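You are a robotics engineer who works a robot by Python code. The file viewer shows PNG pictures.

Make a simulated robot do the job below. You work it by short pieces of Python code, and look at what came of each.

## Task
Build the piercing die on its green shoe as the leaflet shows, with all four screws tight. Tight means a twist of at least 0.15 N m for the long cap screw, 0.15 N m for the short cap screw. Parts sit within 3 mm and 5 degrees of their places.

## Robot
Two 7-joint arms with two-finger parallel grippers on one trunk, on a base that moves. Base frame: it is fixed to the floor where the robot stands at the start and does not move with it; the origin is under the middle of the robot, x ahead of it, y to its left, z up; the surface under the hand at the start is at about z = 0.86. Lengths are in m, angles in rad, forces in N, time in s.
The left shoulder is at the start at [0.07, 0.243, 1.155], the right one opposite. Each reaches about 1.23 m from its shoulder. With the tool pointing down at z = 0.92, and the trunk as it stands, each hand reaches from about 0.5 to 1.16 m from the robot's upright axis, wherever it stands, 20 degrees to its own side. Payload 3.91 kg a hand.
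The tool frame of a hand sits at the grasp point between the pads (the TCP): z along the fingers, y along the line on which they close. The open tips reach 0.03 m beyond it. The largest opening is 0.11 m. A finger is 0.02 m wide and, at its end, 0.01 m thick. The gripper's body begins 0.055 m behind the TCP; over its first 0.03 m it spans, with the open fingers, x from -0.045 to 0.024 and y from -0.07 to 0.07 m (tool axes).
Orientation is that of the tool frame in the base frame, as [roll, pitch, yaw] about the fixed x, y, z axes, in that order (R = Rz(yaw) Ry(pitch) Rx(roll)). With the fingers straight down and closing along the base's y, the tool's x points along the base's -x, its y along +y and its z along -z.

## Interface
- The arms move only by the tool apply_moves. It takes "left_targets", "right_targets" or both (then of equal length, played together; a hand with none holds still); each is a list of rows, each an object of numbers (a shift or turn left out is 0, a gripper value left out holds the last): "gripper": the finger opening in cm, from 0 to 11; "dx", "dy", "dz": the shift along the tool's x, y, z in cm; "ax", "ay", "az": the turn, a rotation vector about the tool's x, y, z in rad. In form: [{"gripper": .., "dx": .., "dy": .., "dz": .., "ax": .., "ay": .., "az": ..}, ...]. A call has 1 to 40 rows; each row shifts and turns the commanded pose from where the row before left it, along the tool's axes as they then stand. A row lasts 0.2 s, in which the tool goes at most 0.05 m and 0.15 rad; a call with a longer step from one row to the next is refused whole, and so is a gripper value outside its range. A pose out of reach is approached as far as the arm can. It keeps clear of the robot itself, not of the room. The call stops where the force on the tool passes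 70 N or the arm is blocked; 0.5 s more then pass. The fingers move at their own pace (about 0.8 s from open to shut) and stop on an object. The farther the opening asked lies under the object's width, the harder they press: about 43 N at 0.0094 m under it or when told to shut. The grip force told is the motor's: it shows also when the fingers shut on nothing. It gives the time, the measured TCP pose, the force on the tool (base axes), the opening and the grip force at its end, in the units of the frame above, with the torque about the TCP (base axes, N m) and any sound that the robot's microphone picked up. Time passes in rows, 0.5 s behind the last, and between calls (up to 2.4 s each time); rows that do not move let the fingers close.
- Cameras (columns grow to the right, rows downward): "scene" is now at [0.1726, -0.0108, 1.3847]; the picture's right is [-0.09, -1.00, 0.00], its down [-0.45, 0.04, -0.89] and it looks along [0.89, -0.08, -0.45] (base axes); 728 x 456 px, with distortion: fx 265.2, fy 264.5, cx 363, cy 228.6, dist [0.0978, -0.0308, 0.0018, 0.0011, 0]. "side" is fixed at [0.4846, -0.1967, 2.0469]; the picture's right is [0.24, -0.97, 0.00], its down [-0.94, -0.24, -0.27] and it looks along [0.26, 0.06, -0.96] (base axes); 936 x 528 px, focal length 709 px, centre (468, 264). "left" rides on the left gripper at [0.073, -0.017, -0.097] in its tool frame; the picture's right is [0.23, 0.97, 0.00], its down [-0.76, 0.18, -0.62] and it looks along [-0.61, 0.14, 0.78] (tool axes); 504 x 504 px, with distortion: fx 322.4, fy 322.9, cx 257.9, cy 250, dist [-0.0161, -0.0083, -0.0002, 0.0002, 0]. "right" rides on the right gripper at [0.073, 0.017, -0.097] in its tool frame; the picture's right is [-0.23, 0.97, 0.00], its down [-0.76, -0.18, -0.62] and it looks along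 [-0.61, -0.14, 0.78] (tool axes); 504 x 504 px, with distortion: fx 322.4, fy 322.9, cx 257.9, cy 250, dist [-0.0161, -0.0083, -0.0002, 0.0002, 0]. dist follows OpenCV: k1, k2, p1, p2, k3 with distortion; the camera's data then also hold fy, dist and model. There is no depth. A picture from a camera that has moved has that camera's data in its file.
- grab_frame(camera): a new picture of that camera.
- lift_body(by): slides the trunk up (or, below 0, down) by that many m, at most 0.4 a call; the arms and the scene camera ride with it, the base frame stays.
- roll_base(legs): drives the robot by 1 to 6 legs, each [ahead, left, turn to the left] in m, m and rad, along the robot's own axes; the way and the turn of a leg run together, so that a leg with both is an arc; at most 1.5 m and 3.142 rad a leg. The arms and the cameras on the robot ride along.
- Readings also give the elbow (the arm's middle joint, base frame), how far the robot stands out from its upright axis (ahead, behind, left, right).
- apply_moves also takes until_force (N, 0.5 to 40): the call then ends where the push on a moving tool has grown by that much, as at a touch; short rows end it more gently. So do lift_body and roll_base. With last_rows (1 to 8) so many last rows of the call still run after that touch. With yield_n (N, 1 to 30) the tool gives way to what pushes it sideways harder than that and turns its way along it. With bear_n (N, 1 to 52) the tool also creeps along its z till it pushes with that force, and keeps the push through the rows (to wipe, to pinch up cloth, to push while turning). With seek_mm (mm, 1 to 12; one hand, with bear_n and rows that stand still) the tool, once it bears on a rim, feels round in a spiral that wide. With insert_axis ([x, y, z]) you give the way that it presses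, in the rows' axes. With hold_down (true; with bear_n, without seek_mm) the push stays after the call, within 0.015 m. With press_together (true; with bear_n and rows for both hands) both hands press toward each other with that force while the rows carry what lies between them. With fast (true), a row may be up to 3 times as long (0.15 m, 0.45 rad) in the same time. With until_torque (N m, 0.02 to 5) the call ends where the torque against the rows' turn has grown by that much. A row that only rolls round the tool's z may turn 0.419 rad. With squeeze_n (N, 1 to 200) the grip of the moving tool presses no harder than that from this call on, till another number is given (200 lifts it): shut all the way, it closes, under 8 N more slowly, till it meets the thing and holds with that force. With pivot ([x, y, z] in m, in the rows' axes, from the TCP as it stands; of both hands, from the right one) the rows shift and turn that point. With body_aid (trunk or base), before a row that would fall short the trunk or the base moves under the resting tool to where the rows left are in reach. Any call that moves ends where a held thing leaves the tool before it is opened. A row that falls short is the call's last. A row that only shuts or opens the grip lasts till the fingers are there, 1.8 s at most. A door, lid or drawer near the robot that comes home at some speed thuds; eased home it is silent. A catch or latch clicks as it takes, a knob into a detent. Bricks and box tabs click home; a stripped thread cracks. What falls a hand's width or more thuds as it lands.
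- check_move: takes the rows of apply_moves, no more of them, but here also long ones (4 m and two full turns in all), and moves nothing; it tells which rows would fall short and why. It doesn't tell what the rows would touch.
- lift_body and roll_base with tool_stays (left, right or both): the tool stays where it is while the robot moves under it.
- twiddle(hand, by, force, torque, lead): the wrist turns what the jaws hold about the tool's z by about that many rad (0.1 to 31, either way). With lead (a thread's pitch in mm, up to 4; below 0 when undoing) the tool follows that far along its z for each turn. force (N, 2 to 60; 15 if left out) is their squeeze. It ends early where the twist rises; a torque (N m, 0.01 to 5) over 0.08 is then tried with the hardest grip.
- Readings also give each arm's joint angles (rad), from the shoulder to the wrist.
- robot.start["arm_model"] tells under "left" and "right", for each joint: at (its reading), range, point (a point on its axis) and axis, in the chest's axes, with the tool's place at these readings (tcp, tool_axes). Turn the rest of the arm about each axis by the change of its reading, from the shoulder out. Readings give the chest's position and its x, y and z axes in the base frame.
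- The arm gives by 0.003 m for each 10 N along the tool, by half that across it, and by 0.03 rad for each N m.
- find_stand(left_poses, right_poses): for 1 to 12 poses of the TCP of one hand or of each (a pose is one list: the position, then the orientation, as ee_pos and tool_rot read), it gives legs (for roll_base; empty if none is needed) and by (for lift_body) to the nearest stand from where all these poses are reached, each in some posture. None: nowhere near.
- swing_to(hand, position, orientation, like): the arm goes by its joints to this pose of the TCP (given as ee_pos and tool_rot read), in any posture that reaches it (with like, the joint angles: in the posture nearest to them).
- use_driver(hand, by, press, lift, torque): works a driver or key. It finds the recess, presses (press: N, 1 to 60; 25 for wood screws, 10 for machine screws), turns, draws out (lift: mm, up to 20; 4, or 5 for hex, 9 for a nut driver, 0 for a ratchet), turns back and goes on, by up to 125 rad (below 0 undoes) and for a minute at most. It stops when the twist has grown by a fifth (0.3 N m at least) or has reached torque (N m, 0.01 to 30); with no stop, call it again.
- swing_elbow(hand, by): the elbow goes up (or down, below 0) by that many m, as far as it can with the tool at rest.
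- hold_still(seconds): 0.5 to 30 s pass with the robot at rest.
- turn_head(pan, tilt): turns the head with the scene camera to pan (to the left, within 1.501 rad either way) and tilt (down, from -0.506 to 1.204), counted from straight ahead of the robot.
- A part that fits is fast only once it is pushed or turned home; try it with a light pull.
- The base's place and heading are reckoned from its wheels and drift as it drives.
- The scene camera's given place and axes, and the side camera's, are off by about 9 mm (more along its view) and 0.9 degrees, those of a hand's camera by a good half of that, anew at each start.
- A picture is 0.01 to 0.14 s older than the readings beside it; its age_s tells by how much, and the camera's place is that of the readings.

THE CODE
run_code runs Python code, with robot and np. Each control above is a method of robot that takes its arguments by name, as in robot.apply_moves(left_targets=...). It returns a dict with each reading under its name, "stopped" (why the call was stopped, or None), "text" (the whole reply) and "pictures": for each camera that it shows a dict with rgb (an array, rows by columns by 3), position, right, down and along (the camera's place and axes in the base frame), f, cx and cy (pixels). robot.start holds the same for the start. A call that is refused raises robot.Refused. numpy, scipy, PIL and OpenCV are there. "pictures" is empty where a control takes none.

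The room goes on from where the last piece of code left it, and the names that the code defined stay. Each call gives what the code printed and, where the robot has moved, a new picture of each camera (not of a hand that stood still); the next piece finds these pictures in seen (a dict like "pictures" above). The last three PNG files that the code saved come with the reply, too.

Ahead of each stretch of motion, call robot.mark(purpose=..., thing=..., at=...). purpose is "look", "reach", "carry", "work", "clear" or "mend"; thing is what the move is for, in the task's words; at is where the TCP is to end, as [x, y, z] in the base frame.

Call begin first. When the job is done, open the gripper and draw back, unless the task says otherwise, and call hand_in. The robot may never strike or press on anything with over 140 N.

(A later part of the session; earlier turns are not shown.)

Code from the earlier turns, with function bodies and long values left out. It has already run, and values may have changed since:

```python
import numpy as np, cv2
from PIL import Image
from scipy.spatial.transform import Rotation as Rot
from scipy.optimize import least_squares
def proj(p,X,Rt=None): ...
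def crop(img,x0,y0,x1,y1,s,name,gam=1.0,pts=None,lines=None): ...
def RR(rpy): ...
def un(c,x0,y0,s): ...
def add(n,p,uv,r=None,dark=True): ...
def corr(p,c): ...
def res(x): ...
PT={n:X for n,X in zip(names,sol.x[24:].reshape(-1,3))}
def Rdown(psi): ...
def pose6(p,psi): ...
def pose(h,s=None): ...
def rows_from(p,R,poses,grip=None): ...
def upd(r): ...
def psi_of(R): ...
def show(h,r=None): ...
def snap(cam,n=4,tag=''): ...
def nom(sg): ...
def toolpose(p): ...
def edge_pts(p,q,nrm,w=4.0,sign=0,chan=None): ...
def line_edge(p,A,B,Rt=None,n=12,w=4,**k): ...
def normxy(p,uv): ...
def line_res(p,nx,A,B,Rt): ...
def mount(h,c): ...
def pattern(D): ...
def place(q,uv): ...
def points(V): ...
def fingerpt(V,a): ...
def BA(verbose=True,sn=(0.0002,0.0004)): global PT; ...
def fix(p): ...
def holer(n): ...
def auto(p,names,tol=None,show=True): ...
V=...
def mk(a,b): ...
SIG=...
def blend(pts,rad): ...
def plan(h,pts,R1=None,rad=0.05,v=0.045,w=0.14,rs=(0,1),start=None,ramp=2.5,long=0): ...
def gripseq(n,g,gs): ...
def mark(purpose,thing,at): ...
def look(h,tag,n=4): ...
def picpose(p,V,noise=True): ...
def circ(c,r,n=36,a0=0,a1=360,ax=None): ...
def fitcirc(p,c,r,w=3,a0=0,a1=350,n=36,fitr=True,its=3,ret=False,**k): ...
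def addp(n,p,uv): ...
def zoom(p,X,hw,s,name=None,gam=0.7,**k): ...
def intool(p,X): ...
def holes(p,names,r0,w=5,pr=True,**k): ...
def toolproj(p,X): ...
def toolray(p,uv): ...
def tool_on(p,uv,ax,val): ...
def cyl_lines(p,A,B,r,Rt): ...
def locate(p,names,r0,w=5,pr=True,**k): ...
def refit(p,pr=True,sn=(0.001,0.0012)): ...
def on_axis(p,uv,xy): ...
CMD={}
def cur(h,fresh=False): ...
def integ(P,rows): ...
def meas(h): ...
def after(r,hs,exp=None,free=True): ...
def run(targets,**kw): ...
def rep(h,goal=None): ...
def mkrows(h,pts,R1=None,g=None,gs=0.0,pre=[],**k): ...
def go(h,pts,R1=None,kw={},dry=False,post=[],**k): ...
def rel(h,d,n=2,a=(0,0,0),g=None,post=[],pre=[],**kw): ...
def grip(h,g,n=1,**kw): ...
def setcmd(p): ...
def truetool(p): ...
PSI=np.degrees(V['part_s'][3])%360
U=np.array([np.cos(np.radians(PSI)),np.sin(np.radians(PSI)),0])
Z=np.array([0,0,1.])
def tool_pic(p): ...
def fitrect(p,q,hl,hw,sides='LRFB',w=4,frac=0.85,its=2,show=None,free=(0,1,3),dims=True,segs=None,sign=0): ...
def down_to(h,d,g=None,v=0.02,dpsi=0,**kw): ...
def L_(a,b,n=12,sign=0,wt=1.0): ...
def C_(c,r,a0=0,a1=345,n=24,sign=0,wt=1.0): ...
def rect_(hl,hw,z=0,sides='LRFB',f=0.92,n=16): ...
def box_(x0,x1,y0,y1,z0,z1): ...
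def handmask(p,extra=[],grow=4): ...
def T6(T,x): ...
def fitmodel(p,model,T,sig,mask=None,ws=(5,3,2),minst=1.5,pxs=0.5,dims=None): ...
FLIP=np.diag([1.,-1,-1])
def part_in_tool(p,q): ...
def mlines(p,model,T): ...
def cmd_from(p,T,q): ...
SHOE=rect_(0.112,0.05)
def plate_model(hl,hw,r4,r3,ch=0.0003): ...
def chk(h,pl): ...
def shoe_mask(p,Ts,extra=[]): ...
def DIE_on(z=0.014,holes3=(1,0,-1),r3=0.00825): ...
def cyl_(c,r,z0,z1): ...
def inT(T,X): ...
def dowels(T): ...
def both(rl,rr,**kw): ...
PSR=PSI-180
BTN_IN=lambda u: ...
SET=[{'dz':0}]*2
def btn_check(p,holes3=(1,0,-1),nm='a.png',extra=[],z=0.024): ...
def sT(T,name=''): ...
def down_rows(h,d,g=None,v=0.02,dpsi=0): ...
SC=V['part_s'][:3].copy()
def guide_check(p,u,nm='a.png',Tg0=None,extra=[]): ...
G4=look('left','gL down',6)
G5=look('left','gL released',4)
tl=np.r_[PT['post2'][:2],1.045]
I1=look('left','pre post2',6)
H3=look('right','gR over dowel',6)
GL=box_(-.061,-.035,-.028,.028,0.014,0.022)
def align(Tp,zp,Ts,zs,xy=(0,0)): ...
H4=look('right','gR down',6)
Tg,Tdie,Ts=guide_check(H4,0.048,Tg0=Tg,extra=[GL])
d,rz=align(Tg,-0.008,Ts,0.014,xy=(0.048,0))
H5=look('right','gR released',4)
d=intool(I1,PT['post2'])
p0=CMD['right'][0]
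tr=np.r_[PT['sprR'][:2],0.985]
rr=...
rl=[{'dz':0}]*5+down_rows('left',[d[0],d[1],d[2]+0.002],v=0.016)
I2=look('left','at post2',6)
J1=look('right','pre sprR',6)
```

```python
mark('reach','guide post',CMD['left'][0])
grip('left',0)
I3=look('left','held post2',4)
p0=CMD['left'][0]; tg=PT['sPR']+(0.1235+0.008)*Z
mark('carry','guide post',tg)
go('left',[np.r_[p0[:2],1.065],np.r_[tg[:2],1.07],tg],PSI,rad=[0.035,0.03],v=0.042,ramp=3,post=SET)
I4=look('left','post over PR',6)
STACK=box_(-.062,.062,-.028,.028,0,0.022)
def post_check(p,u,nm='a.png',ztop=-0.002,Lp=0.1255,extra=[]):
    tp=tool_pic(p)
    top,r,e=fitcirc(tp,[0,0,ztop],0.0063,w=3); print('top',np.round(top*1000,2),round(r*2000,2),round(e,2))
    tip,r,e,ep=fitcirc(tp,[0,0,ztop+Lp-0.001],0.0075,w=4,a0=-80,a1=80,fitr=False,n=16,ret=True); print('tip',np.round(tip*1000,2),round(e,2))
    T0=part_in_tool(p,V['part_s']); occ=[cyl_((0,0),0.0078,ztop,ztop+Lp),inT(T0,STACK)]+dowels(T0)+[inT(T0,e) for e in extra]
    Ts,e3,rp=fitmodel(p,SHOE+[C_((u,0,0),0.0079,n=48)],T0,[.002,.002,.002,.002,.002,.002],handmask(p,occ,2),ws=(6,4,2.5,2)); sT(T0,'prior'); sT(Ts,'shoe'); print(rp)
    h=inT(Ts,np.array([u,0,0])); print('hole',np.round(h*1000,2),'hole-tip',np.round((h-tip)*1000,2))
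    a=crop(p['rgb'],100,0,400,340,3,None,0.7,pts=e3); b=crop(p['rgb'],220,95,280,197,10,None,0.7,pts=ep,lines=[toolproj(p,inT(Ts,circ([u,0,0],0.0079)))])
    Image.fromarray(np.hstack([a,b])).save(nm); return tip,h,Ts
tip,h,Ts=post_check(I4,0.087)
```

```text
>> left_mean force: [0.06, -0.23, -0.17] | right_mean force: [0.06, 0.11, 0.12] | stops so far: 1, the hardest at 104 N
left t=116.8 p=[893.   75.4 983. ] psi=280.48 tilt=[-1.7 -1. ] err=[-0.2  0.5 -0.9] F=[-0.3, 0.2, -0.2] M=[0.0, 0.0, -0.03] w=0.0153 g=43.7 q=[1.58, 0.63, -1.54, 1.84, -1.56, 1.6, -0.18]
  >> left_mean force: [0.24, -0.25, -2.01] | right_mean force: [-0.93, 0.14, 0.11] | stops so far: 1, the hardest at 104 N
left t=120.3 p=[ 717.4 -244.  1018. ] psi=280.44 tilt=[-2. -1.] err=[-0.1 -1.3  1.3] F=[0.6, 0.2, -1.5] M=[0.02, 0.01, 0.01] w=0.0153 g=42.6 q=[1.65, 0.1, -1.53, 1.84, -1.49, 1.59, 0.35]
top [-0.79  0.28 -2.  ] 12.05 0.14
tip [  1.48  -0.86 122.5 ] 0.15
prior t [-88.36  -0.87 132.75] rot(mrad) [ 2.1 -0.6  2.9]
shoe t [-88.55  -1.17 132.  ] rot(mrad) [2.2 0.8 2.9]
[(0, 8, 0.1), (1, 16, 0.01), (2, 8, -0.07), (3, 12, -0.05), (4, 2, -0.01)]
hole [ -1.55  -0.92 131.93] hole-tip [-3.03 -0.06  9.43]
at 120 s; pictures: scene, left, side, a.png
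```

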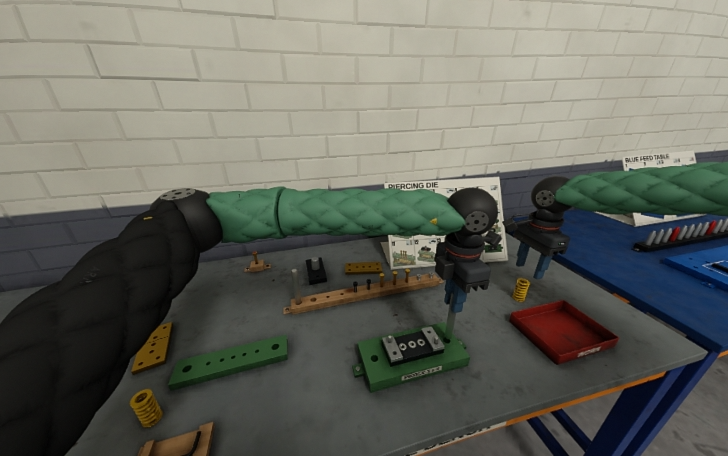

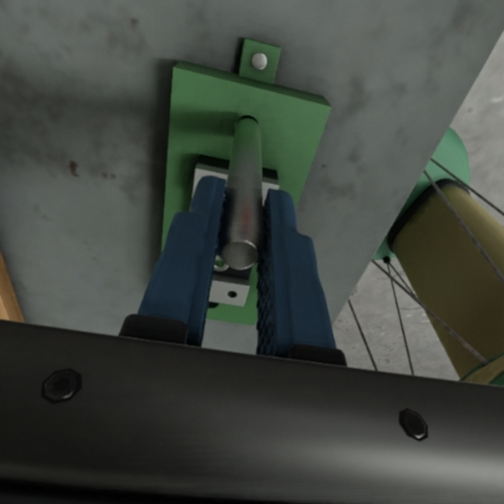

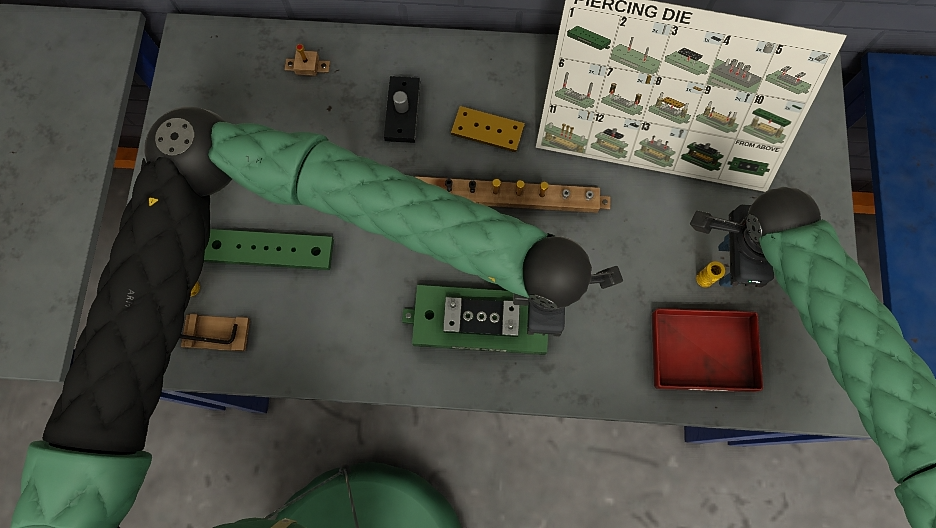

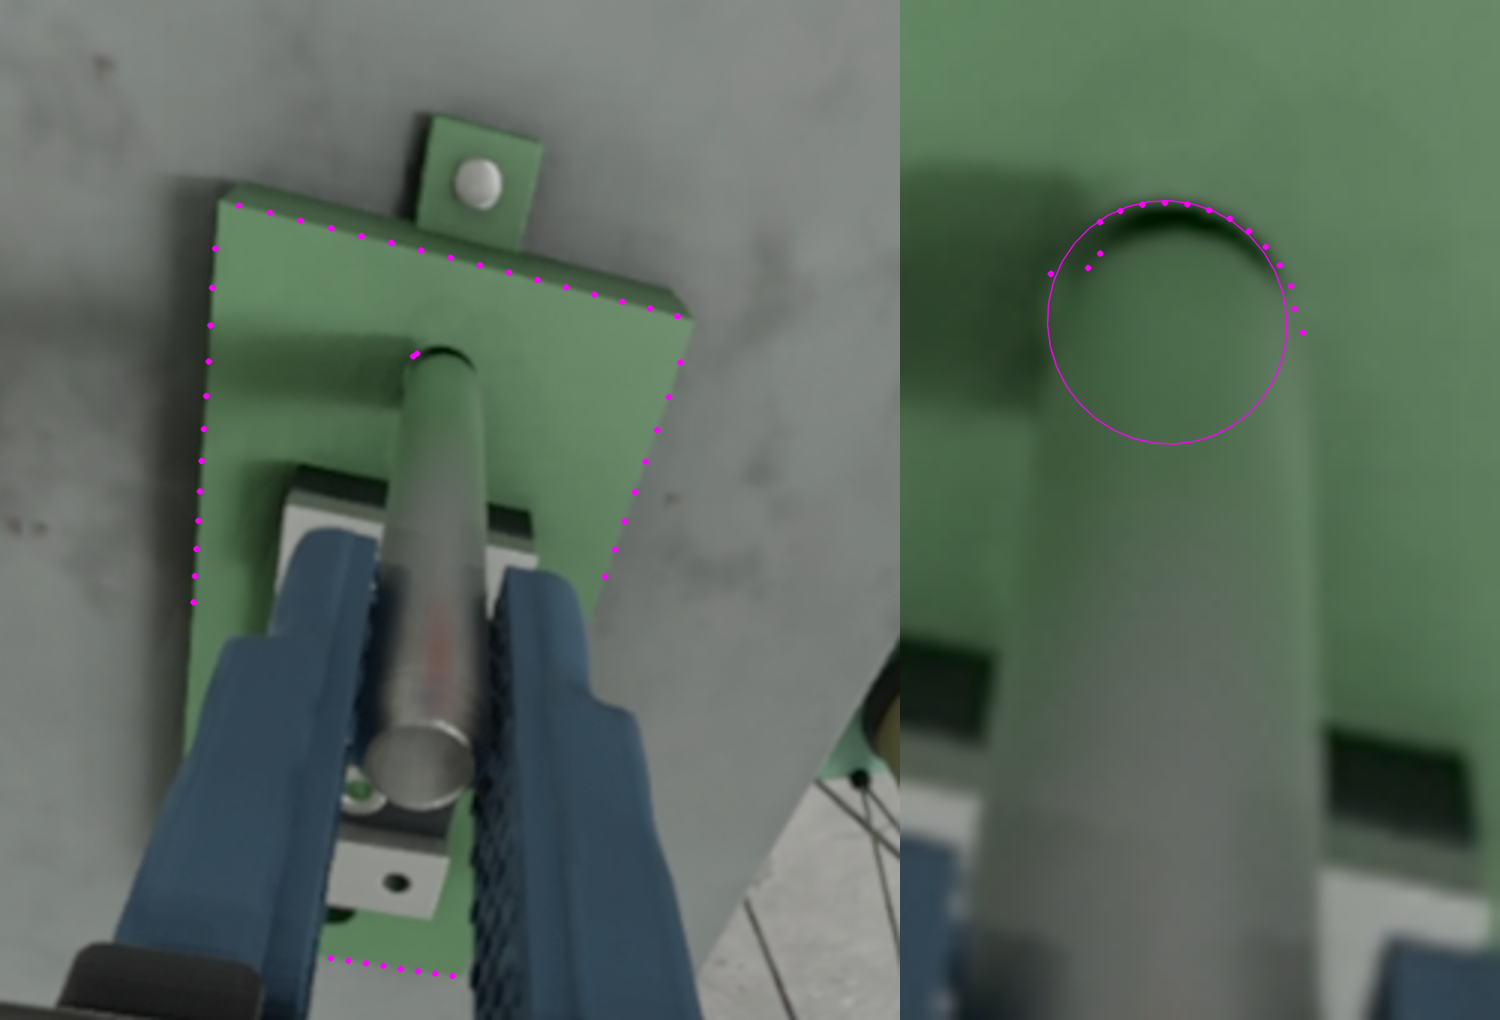

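```python
tp=tool_pic(I4); Mt=mount('left',V['mleft'])
def fitcyl(p,x,z0,z1,r,w=3):
    Rt=mount(p['cam'],V['m'+p['cam']]); y=np.array([0.,0.,r]); eps=[]
    for it in range(2):
        L=cyl_lines(p,[x,y[0],z0],[x,y[1],z1],y[2],Rt); E=[line_edge(dict(p,rgb=255*(p['rgb']/255.)**0.6),a,b,Rt,n=16,w=w)[0] for a,b in L]
        f=lambda y:np.concatenate([line_res(p,normxy(p,e),a,b,Rt) for e,(a,b) in zip(E,cyl_lines(p,[x,y[0],z0],[x,y[1],z1],y[2],Rt))])
        so=least_squares(f,y,loss='cauchy',f_scale=0.4,x_scale=1e-3); y=so.x
    print('cyl y0,y1,dia',np.round(y*[1000,1000,2000],2),'med',np.round(np.median(np.abs(so.fun)),2)); return y,np.vstack(E)
y,ep=fitcyl(I4,-0.0005,0.045,0.115,0.0078); y2,_=fitcyl(I3,-0.0005,0.045,0.095,0.0078)
for z in(0.1215,0.1235):
    tip,r,e,ep2=fitcirc(tp,[-0.001,0,z],0.0078,w=2,a0=-30,a1=50,fitr=False,n=10,ret=True,sign=-1); print(tip,e)
crop(I4['rgb'],215,100,285,200,11,'a.png',0.7,pts=np.vstack([ep,ep2]));
C3=fix(snap('scene',8,'post over PR')); t,R=truetool(I4); Rw=Rot.from_rotvec([0,0,V['part_s'][3]]).as_matrix()@Ts[1].T; t=V['part_s'][:3]-Rw@Ts[0]
zoom(C3,PT['sPR']+[0,0,0.04],(22,34),16,'b.png',lines=[proj(C3,np.array(l)) for l in cyl_lines(C3,t+Rw@[-0.0008,0,0.03],t+Rw@[-0.0008,0,0.1235],0.0078,C3['Rt'])]+[proj(C3,circ(t+Rw@[-0.0008,0,0.1225],0.007)),proj(C3,circ(PT['sPR'],0.008))]);
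```

```text
cyl y0,y1,dia [ 0.2   0.02 16.36] med 0.26
cyl y0,y1,dia [ 0.19 -0.25 15.78] med 0.08
[-0.0004 -0.0004  0.1215] 0.06123368306300421
[-0.001  -0.0003  0.1235] 0.05846455808009898
b.png origin 426 293 scale 16
at 120 s; pictures: a.png, b.png
```

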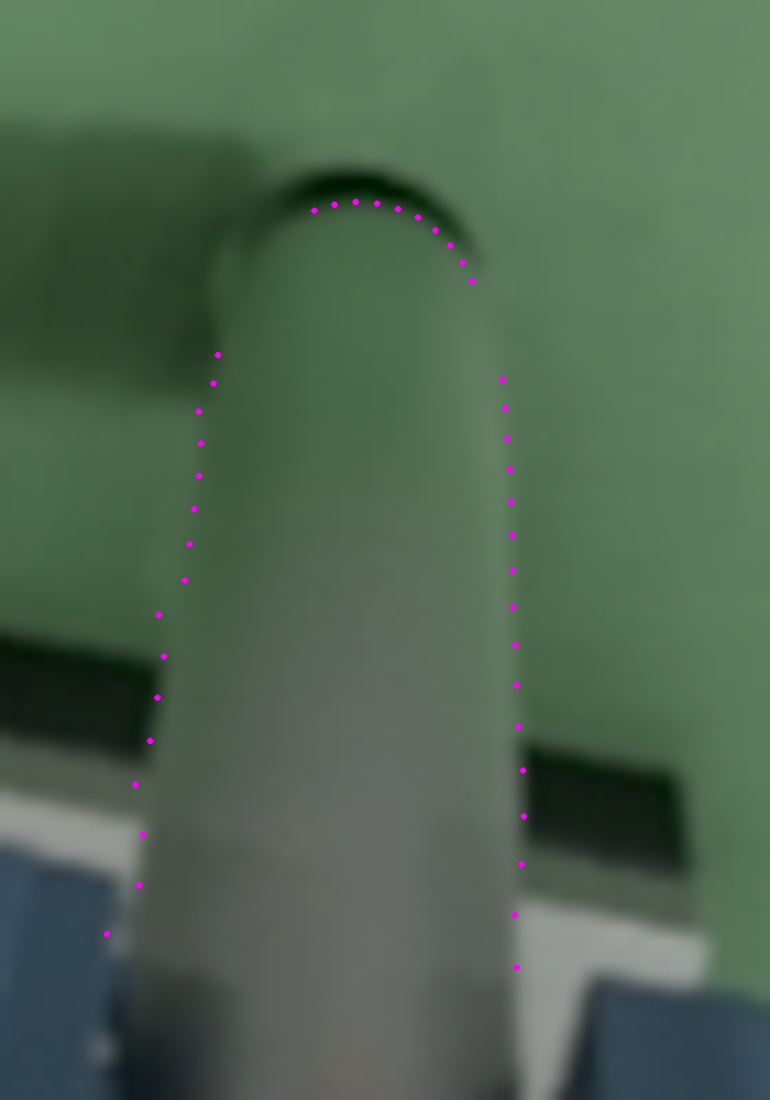

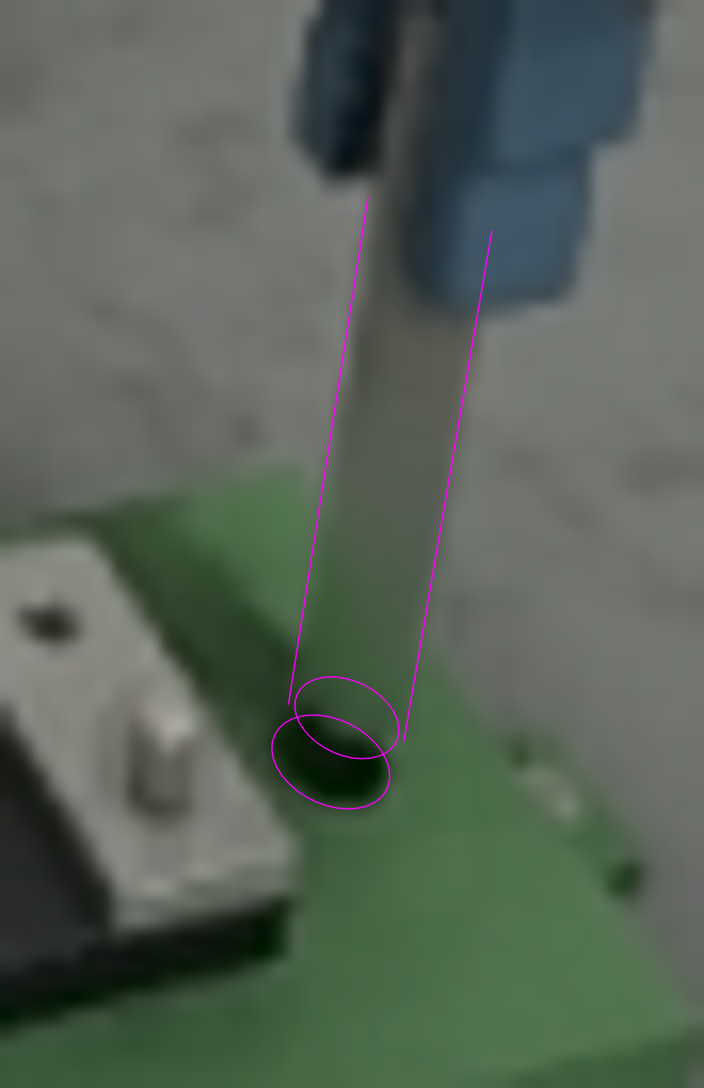

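```python
cmd_from(I4,Ts,V['part_s'])
mark('work','guide post',PT['sPR']+0.1*Z)
r=rel('left',[0,0,0.036],8,pre=[dict(dx=-0.095,dy=-0.075,dz=0.3),dict(dz=0.2)],until_force=12)
I5=look('left','post in',6)
def shoe_fit(p,occ_tool=[],occ_shoe=[],extra=[],ws=(6,4,2.5,2),pr=True):
    T0=part_in_tool(p,V['part_s']); occ=list(occ_tool)+[inT(T0,e) for e in occ_shoe]
    Ts,e3,rp=fitmodel(p,SHOE+extra,T0,[.002,.002,.002,.002,.002,.002],handmask(p,occ,2),ws=ws)
    if pr: sT(T0,'prior'); sT(Ts,'shoe'); print(rp)
    return Ts,e3
Ts,e3=shoe_fit(I5,[cyl_((0,0),0.008,0,0.1)],[STACK]); print(inT(Ts,np.array([0.087,0,0])))
crop(I5['rgb'],100,0,400,340,3.5,'a.png',0.7,pts=e3);
```

```text
cmd fix [-0.28 -1.22 -0.09] tilt [-2.3  0.4] psi 280.44
  >> stops so far: 1, the hardest at 104 N | stopped in row 10 (left hand): the force on the tool changed by as much as was asked; the commanded pose now lies on the row's line, as far along as the tool got
left t=122.9 p=[ 717.4 -241.9  985.6] psi=280.50 tilt=[-3.7 -1.8] err=[-0.3  1.5  9.5] F=[-0.5, -0.2, -0.6] M=[-0.1, 0.05, -0.02] w=0.0153 g=43.0 q=[1.62, 0.1, -1.56, 1.85, -1.53, 1.57, 0.35]
prior t [-86.34  -0.64 100.31] rot(mrad) [ 4.  -1.1  3.9]
shoe t [-86.32  -0.05 101.39] rot(mrad) [ 4.1 -1.3  3.7]
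[(1, 16, -0.0), (2, 9, -0.0), (3, 11, -0.0)]
[0.0007 0.0003 0.1015]
at 123 s; pictures: scene, left, side, a.png
```

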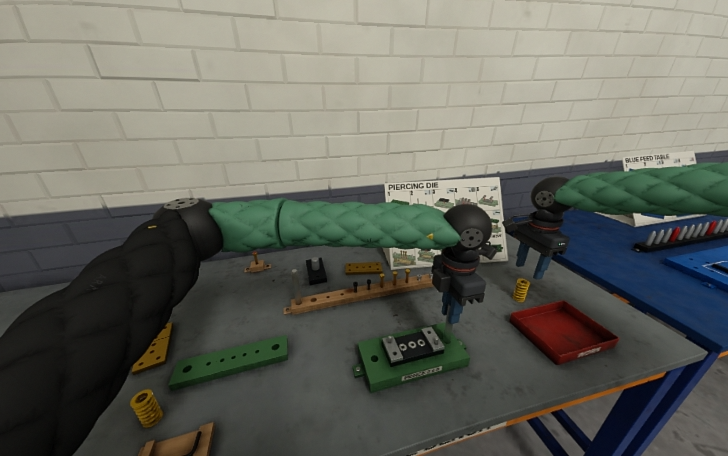

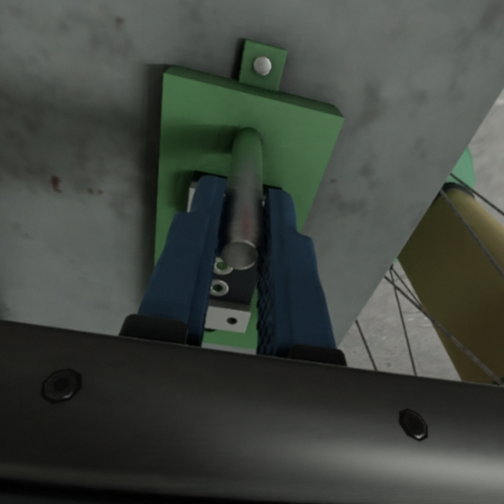

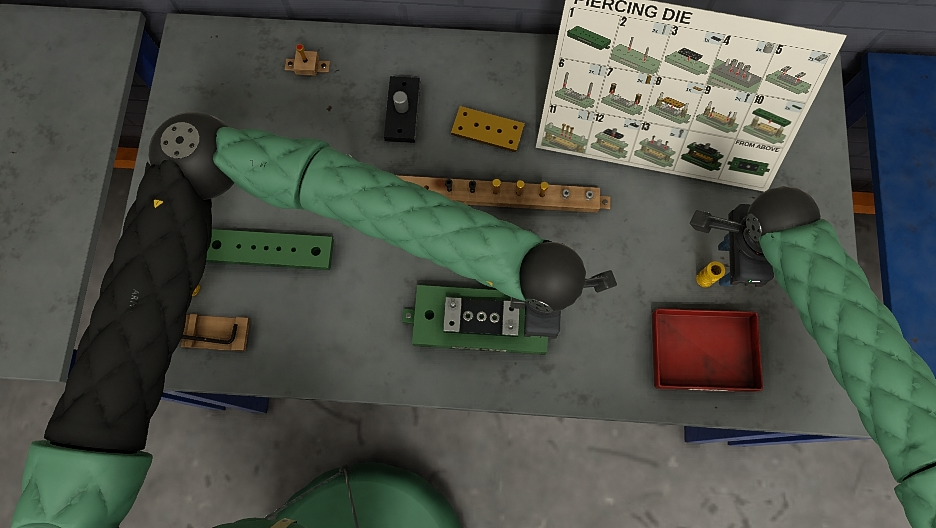

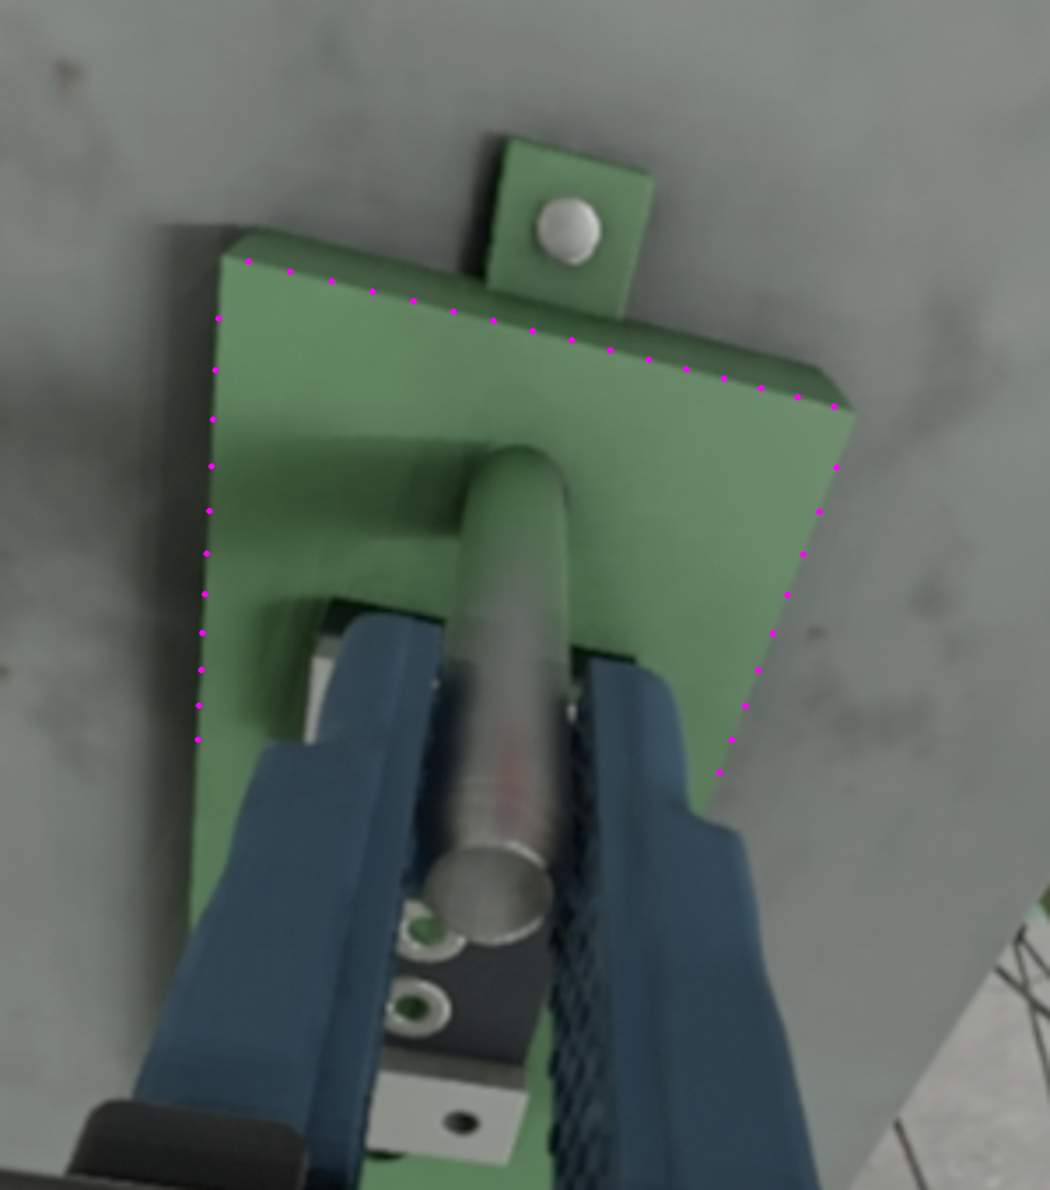

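```python
cmd_from(I5,Ts,V['part_s'])
mark('clear','guide post',CMD['left'][0])
grip('left',3.2)
p0=CMD['left'][0]; tg=PT['post1'].copy(); tg[2]=0.984
mark('reach','second guide post',tg)
go('left',[np.r_[p0[:2],1.06],np.r_[tg[:2],1.065],tg],PSI,rad=0.032,v=0.044,ramp=3,post=SET)
I6=look('left','at post1',6)
top,r,e=fitcirc(tool_pic(I6),[0,0,-0.002],0.0063,w=7,its=4); print(top,r,e)
y,ep=fitcyl(I6,0,0.04,0.09,0.0079,w=5)
crop(I6['rgb'],150,60,350,360,4,'a.png',0.7,pts=np.vstack([toolproj(I6,[[0,0,-0.002],[0,0,0.1]]),ep]),lines=[toolproj(I6,circ(top,r))]);
```

```text
cmd fix [0.32 1.61 1.1 ] tilt [-3.9 -2. ] psi 280.49
  >> left_mean force: [-0.1, -0.34, -0.46] | right_mean force: [-0.1, 0.13, -0.13] | stops so far: 1, the hardest at 104 N
left t=123.4 p=[ 718.9 -240.6  987.5] psi=280.46 tilt=[-4.7 -1.8] err=[0.9 1.2 0.8] F=[-0.6, -0.6, 0.3] M=[0.02, 0.0, 0.01] w=0.0324 g=0.1 q=[1.62, 0.1, -1.56, 1.84, -1.53, 1.57, 0.35]
  >> left_mean force: [-0.16, 0.17, -0.06] | right_mean force: [0.34, 0.18, -0.29] | stops so far: 1, the hardest at 104 N
left t=126.9 p=[884.9 114.3 985.3] psi=280.38 tilt=[-0.  -3.3] err=[-1.  -0.7  1.3] F=[0.0, -0.1, 0.1] M=[0.0, 0.03, -0.02] w=0.0324 g=0.1 q=[1.58, 0.7, -1.52, 1.88, -1.55, 1.61, -0.21]
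[-0.0005 -0.0004 -0.002 ] 0.0056345764979153674 0.48762625776682544
cyl y0,y1,dia [ 0.11 -0.13 15.39] med 0.12
at 127 s; pictures: scene, left, side, a.png
```

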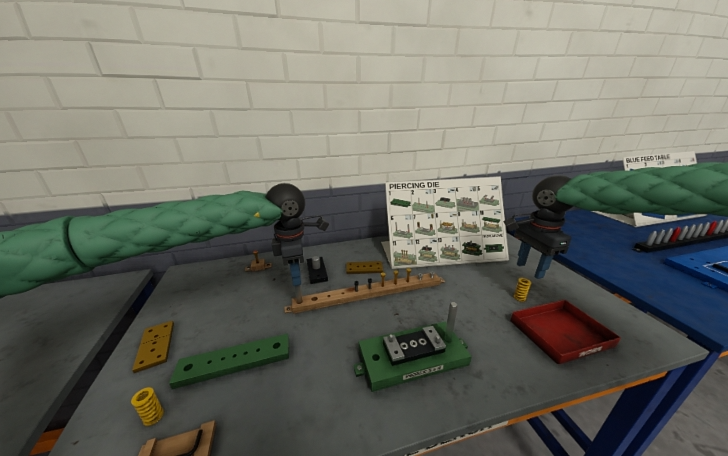

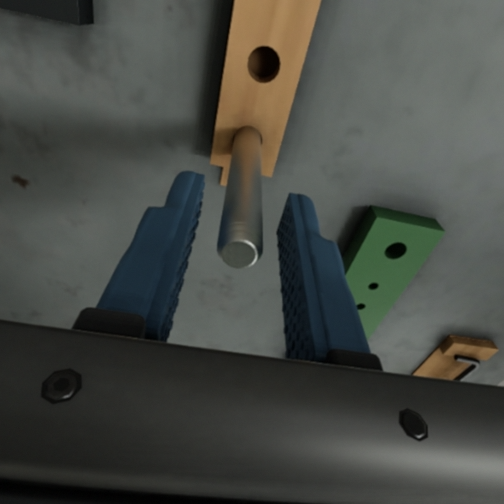

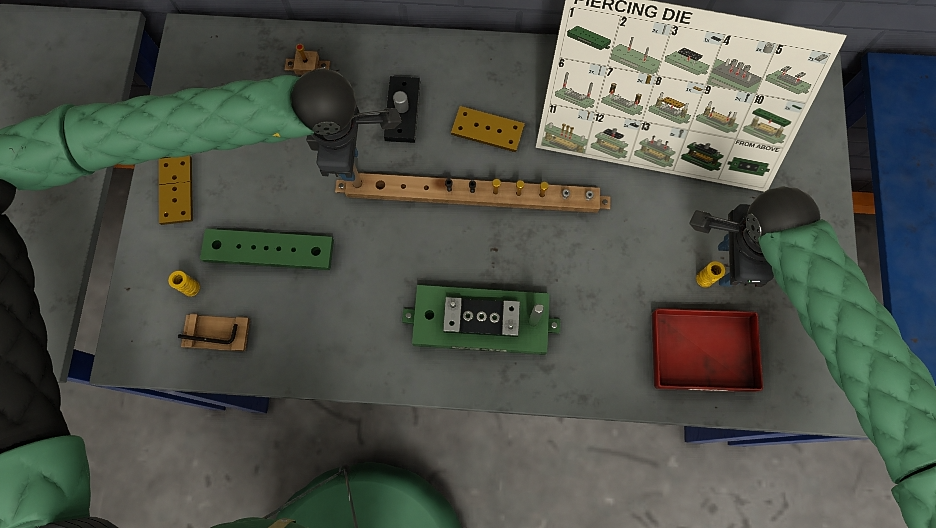

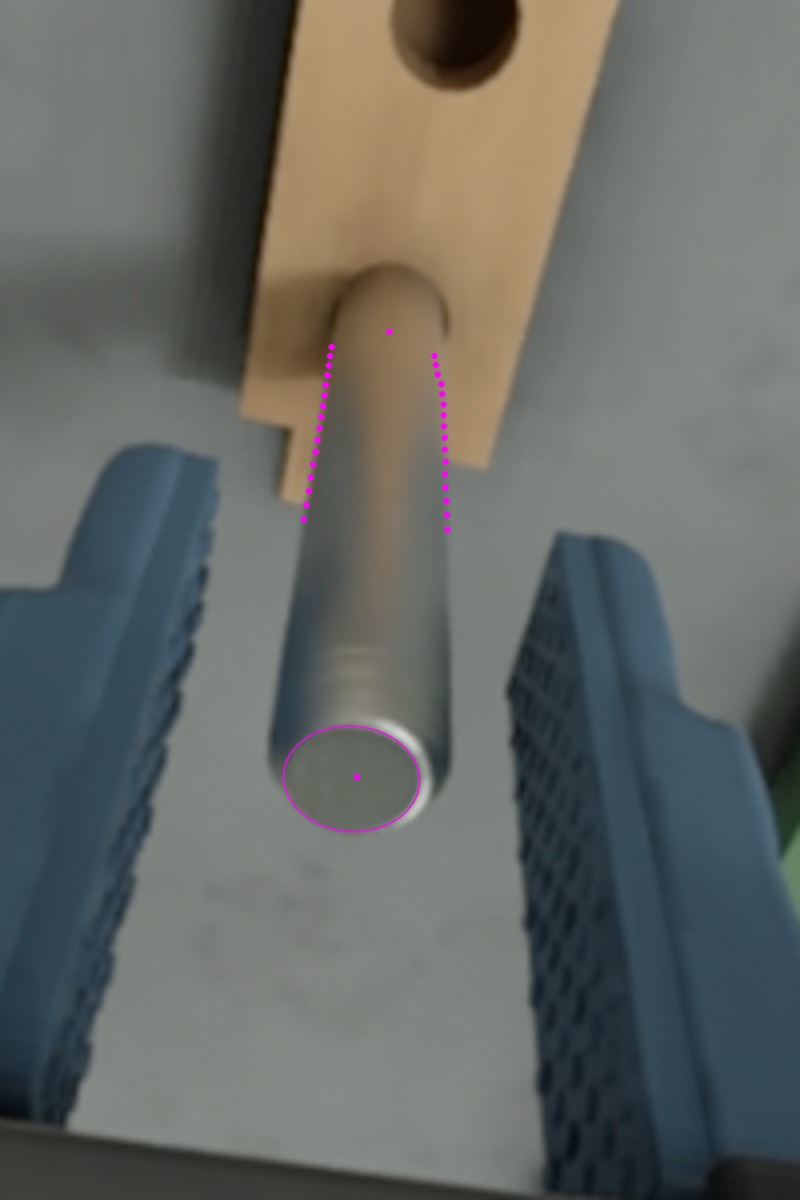

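```python
grip('left',0)
p0=CMD['left'][0]; tg=PT['sPL']+(0.1235+0.008)*Z
mark('carry','second guide post',tg)
go('left',[np.r_[p0[:2],1.055],np.r_[tg[:2],1.055],tg],PSI,rad=[0.03,0.028],v=0.04,ramp=3,post=SET)
I7=look('left','post over PL',6)
Ts,e3=shoe_fit(I7,[cyl_((0,0),0.008,0,0.1235)],[STACK,cyl_((0.087,0),0.008,0,0.104)]); h=inT(Ts,np.array([-0.087,0,0])); print('hole',h)
y,ep=fitcyl(I7,-0.0005,0.045,0.115,0.0078)
tip,r,e,ep2=fitcirc(tool_pic(I7),[-0.0005,0,0.1215],0.0078,w=2.5,a0=-30,a1=50,fitr=False,n=10,ret=True,sign=-1); print(tip,e)
a=crop(I7['rgb'],100,0,400,340,3,None,0.7,pts=e3); b=crop(I7['rgb'],220,95,280,197,10,None,0.7,pts=np.vstack([ep,ep2]),lines=[toolproj(I7,inT(Ts,circ([-0.087,0,0],0.0079)))])
Image.fromarray(np.hstack([a,b])).save('a.png')
```

```text
>> left_mean force: [0.27, 0.02, 0.15] | right_mean force: [0.31, 0.09, -0.26] | stops so far: 1, the hardest at 104 N
left t=127.7 p=[885.2 114.3 984.9] psi=280.37 tilt=[-0.9 -1.8] err=[-0.3 -0.5  0.4] F=[0.8, 0.3, -0.1] M=[0.01, 0.02, 0.0] w=0.0154 g=42.7 q=[1.58, 0.7, -1.52, 1.88, -1.55, 1.61, -0.21]
  >> left_mean force: [0.29, 0.21, -2.03] | right_mean force: [0.35, -0.21, 0.03] | stops so far: 1, the hardest at 104 N
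left t=130.7 p=[ 687.9  -72.5 1016.4] psi=280.34 tilt=[ 0.1 -0. ] err=[ 1.5 -1.1 -0.3] F=[0.5, 0.1, -1.8] M=[0.0, -0.02, -0.03] w=0.0154 g=42.8 q=[1.63, 0.42, -1.51, 2.15, -1.49, 1.61, 0.35]
prior t [ 85.67   1.36 131.21] rot(mrad) [-0.1 -0.   1.2]
shoe t [ 86.21   1.02 130.63] rot(mrad) [-0.1  0.   1.5]
[(0, 6, -0.05), (2, 13, -0.0), (3, 10, 0.01)]
hole [-0.0008  0.0009  0.1306]
cyl y0,y1,dia [-0.13 -0.21 14.81] med 0.27
[-0.0015  0.0006  0.1215] 0.036632985284872056
at 131 s; pictures: scene, left, side, a.png
```

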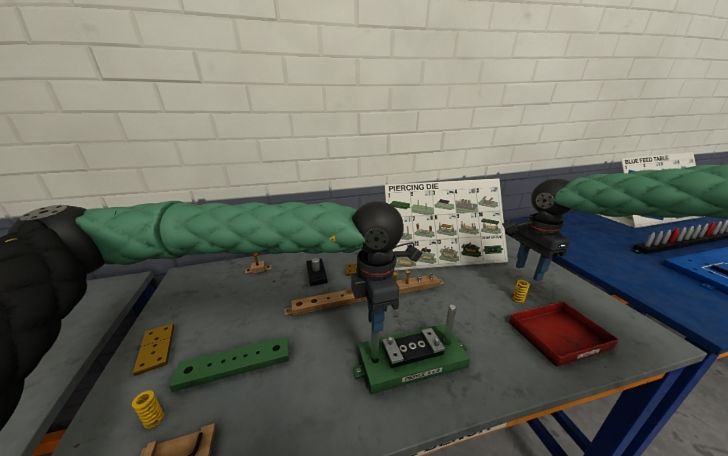

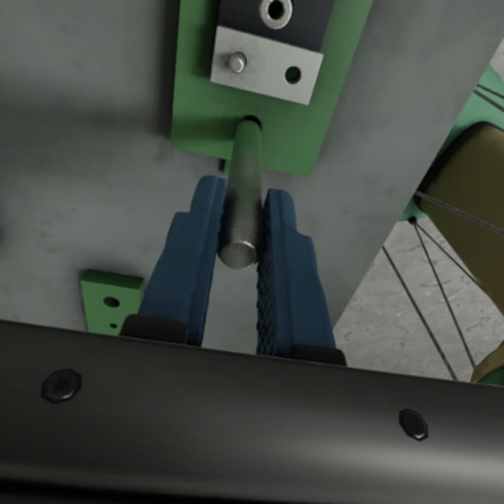

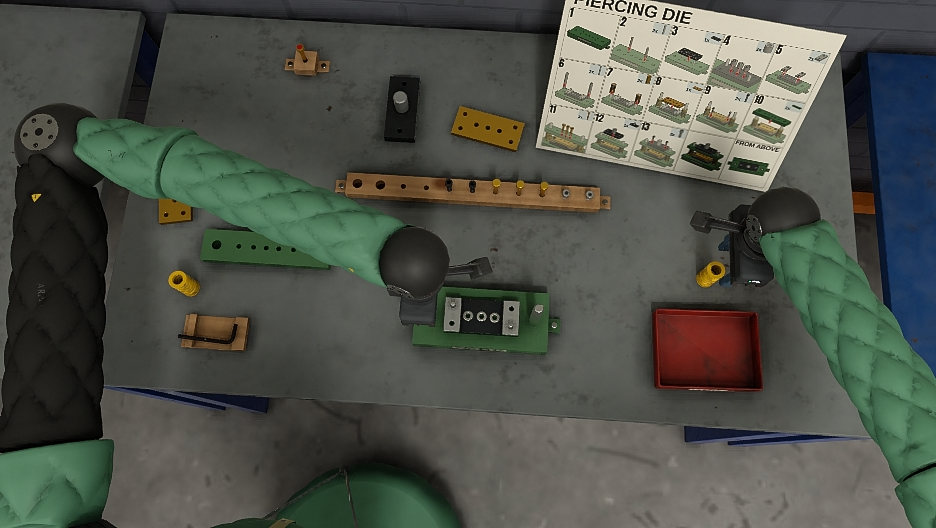

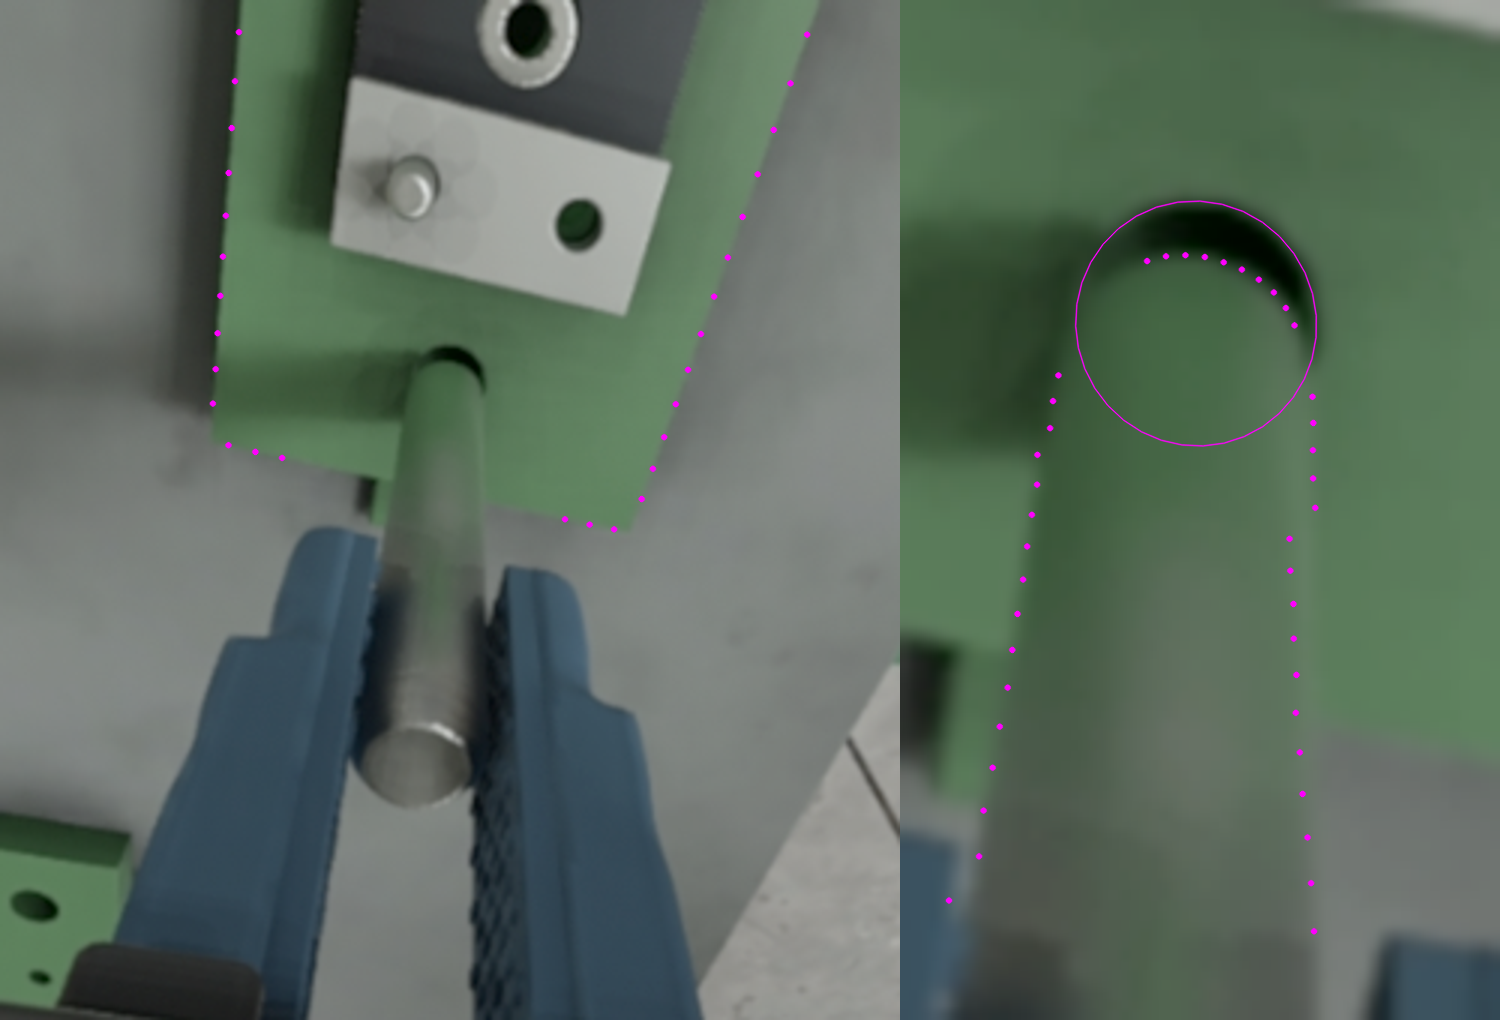

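```python
cmd_from(I7,Ts,V['part_s'])
mark('work','second guide post',PT['sPL']+0.1*Z)
r=rel('left',[0,0,0.034],8,pre=[dict(dx=0.04,dy=0.07,dz=0.3),dict(dz=0.2)],until_force=12)
I8=look('left','post2 in',6)
Ts,e3=shoe_fit(I8,[cyl_((0,0),0.008,0,0.1)],[STACK]); print(inT(Ts,np.array([-0.087,0,0])))
a=crop(I5['rgb'],200,215,280,285,8,None,0.7); b=crop(I8['rgb'],200,215,280,285,8,None,0.7)
Image.fromarray(np.hstack([a,b])).save('a.png')
```

```text
cmd fix [ 0.41 -0.19 -0.75] tilt [0.1 0.1] psi 280.36
  >> stops so far: 1, the hardest at 104 N | stopped in row 10 (left hand): the force on the tool changed by as much as was asked; the commanded pose now lies on the row's line, as far along as the tool got
left t=133.2 p=[686.4 -71.6 988.4] psi=280.42 tilt=[-2.4 -1.9] err=[-0.5  1.  11.6] F=[-0.4, -0.5, -1.4] M=[-0.09, 0.02, 0.0] w=0.0154 g=43.2 q=[1.59, 0.42, -1.54, 2.16, -1.54, 1.59, 0.35]
prior t [ 86.76  -0.15 103.37] rot(mrad) [ 2.7 -1.4  2.5]
shoe t [ 86.04   0.82 103.21] rot(mrad) [ 2.7 -2.3  3.2]
[(0, 5, 0.16), (1, 2, -0.02), (2, 13, -0.06), (3, 10, -0.12)]
[-0.001   0.0005  0.103 ]
at 133 s; pictures: scene, left, side, a.png
```

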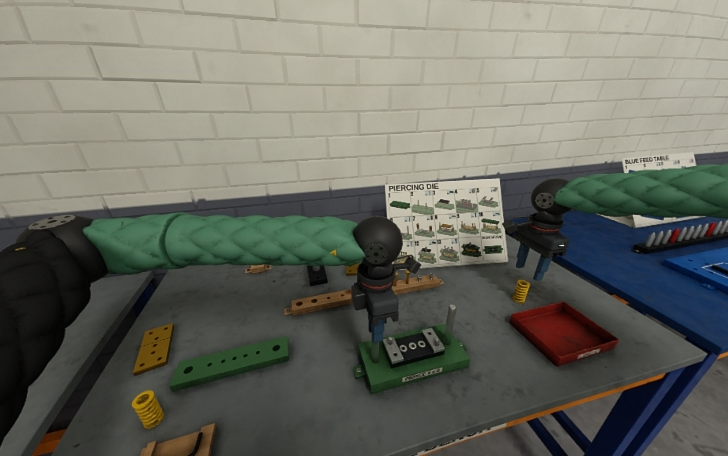

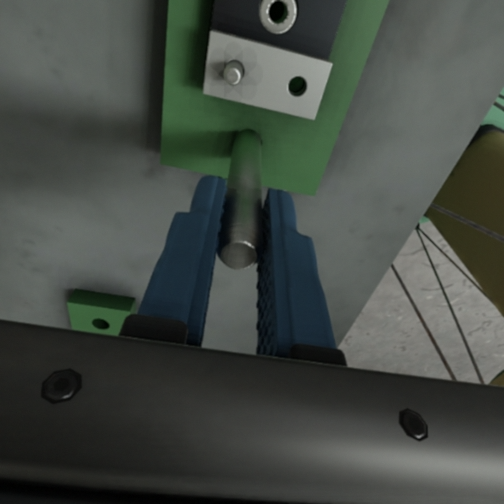

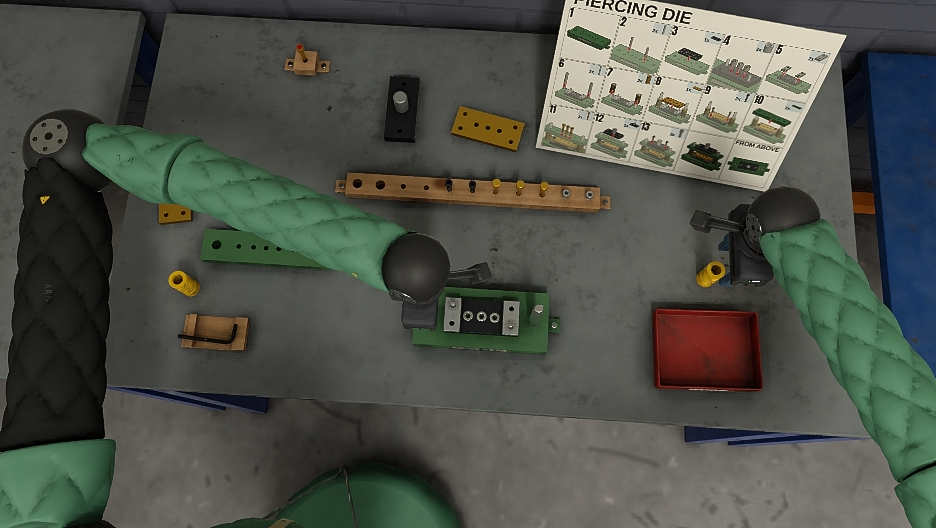

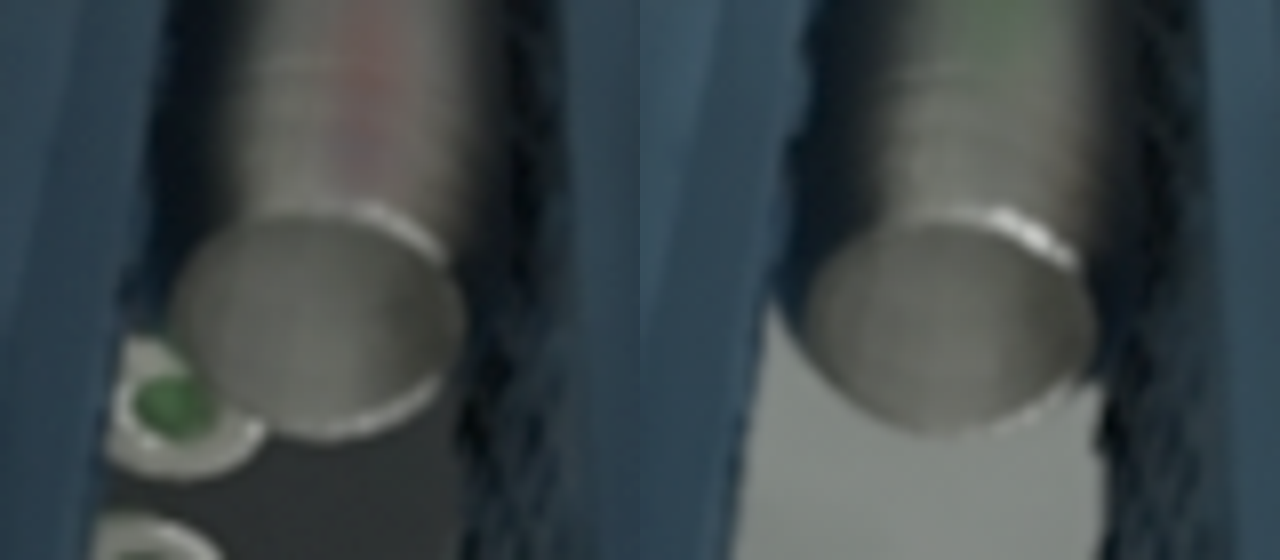

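```python
cmd_from(I8,Ts,V['part_s'])
mark('clear','second guide post',CMD['left'][0])
grip('left',3.2)
c,r,e=fitcirc(J1,PT['sprR'],0.0083,w=3); print('ID',c,r,e); addp('sprR',J1,proj(J1,c)[0]); SIG['sprR']=0.4
c2,r,e=fitcirc(J1,PT['sprR'],0.015,w=3); print('OD',c2,r,e)
BA(0,sn=(0.001,0.0012)); refit(J1); setcmd(J1); print(PT['sprR'],PT['sprL'])
b=PT['sprR'].copy()
for zb in(0.857,): 
    c3,r,e=fitcirc(J1,np.r_[b[:2],zb],0.015,w=3,a0=PSR-70,a1=PSR+70,fitr=False,n=14); print('foot',c3,e)
d=intool(J1,b); print(d)
p0=CMD['left'][0]; tl=np.r_[PT['sprL'][:2],0.98]
rl=mkrows('left',[np.r_[p0[:2],1.06],np.r_[tl[:2],1.05],tl],PSI,rad=[0.032,0.06],v=0.045,ramp=3,g=4.8,gs=0.4)
rr=[{'dz':0}]*6+down_rows('right',[d[0],d[1],d[2]-0.008],v=0.015)
print(len(rl),len(rr))
mark('reach','springs',b+0.008*Z)
both(rl+SET,rr)
J2=look('right','at sprR',6); K1=look('left','pre sprL',6)
SPR=[C_((0,0,0),0.015,n=48),C_((0,0,0),0.0083,n=36)]
Tsp,e1,rp=fitmodel(J2,SPR,(np.array([0,0,0.008]),FLIP),[.003,.003,.002,.003,.003,.001],handmask(J2,grow=1),ws=(6,3,2)); sT(Tsp,'spring'); print(rp)
crop(J2['rgb'],150,100,370,330,4,'a.png',0.9,pts=e1,lines=[toolproj(J2,inT(Tsp,circ([0,0,-0.06],0.015)))]);
crop(K1['rgb'],130,60,350,300,4,'b.png',0.9,pts=proj(K1,PT['sprL']));
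```

```text
cmd fix [ 0.56  0.59 -0.24] tilt [-2.2 -2.8] psi 280.46
  >> left_mean force: [-0.26, 0.13, -0.62] | right_mean force: [-0.1, 0.08, 0.11] | stops so far: 1, the hardest at 104 N
left t=133.8 p=[686.7 -71.5 988.4] psi=280.40 tilt=[-0.8 -1.3] err=[-0.6  0.5  0.2] F=[0.1, -1.3, 0.5] M=[-0.01, -0.02, 0.02] w=0.0325 g=0.1 q=[1.59, 0.42, -1.54, 2.16, -1.54, 1.59, 0.35]
ID [ 0.8692 -0.5157  0.9168] 0.008445349331377555 0.06272548806527904
OD [ 0.8691 -0.5157  0.9168] 0.015109445731339348 0.09747638455232127
pic 60 shift [-0.37  0.53 -0.24  0.15  0.09 -0.04] res {'sprR': [-0.0, -0.0]}
cmd fix [-1.41 -0.69 -0.27]
[ 0.8686 -0.5149  0.9169] [0.6366 0.3449 0.9164]
foot [ 0.8687 -0.5153  0.857 ] 0.09663134911271047
[0.0009 0.0025 0.0677]
15 12
  >> left_mean force: [0.2, 0.04, -0.08] | right_mean force: [0.03, 0.2, -0.03] | stops so far: 1, the hardest at 104 N
left t=138.2 p=[637.4 346.  981. ] psi=280.41 tilt=[-2.5 -1.3] err=[0.9 1.1 1. ] F=[-0.7, -0.4, -0.1] M=[0.01, 0.01, 0.02] w=0.0484 g=0.1 q=[1.52, 1.37, -1.48, 2.44, -1.54, 1.61, -0.32]
right t=138.2 p=[ 867.9 -514.5  924.8] psi=99.97 tilt=[-2.7 -0.5] err=[-0.9  0.5 -0.1] F=[-0.6, -0.9, -1.4] M=[0.0, -0.02, 0.02] w=0.0475 g=0.0 q=[-0.84, 2.06, 0.54, 1.81, 1.82, -1.15, 1.9]
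spring t [0.24 0.63 7.88] rot(mrad) [ 0.  -1.5 -0. ]
[(0, 48, 0.06), (1, 36, -0.15)]
at 138 s; pictures: scene, right, left, side, a.png, b.png
```

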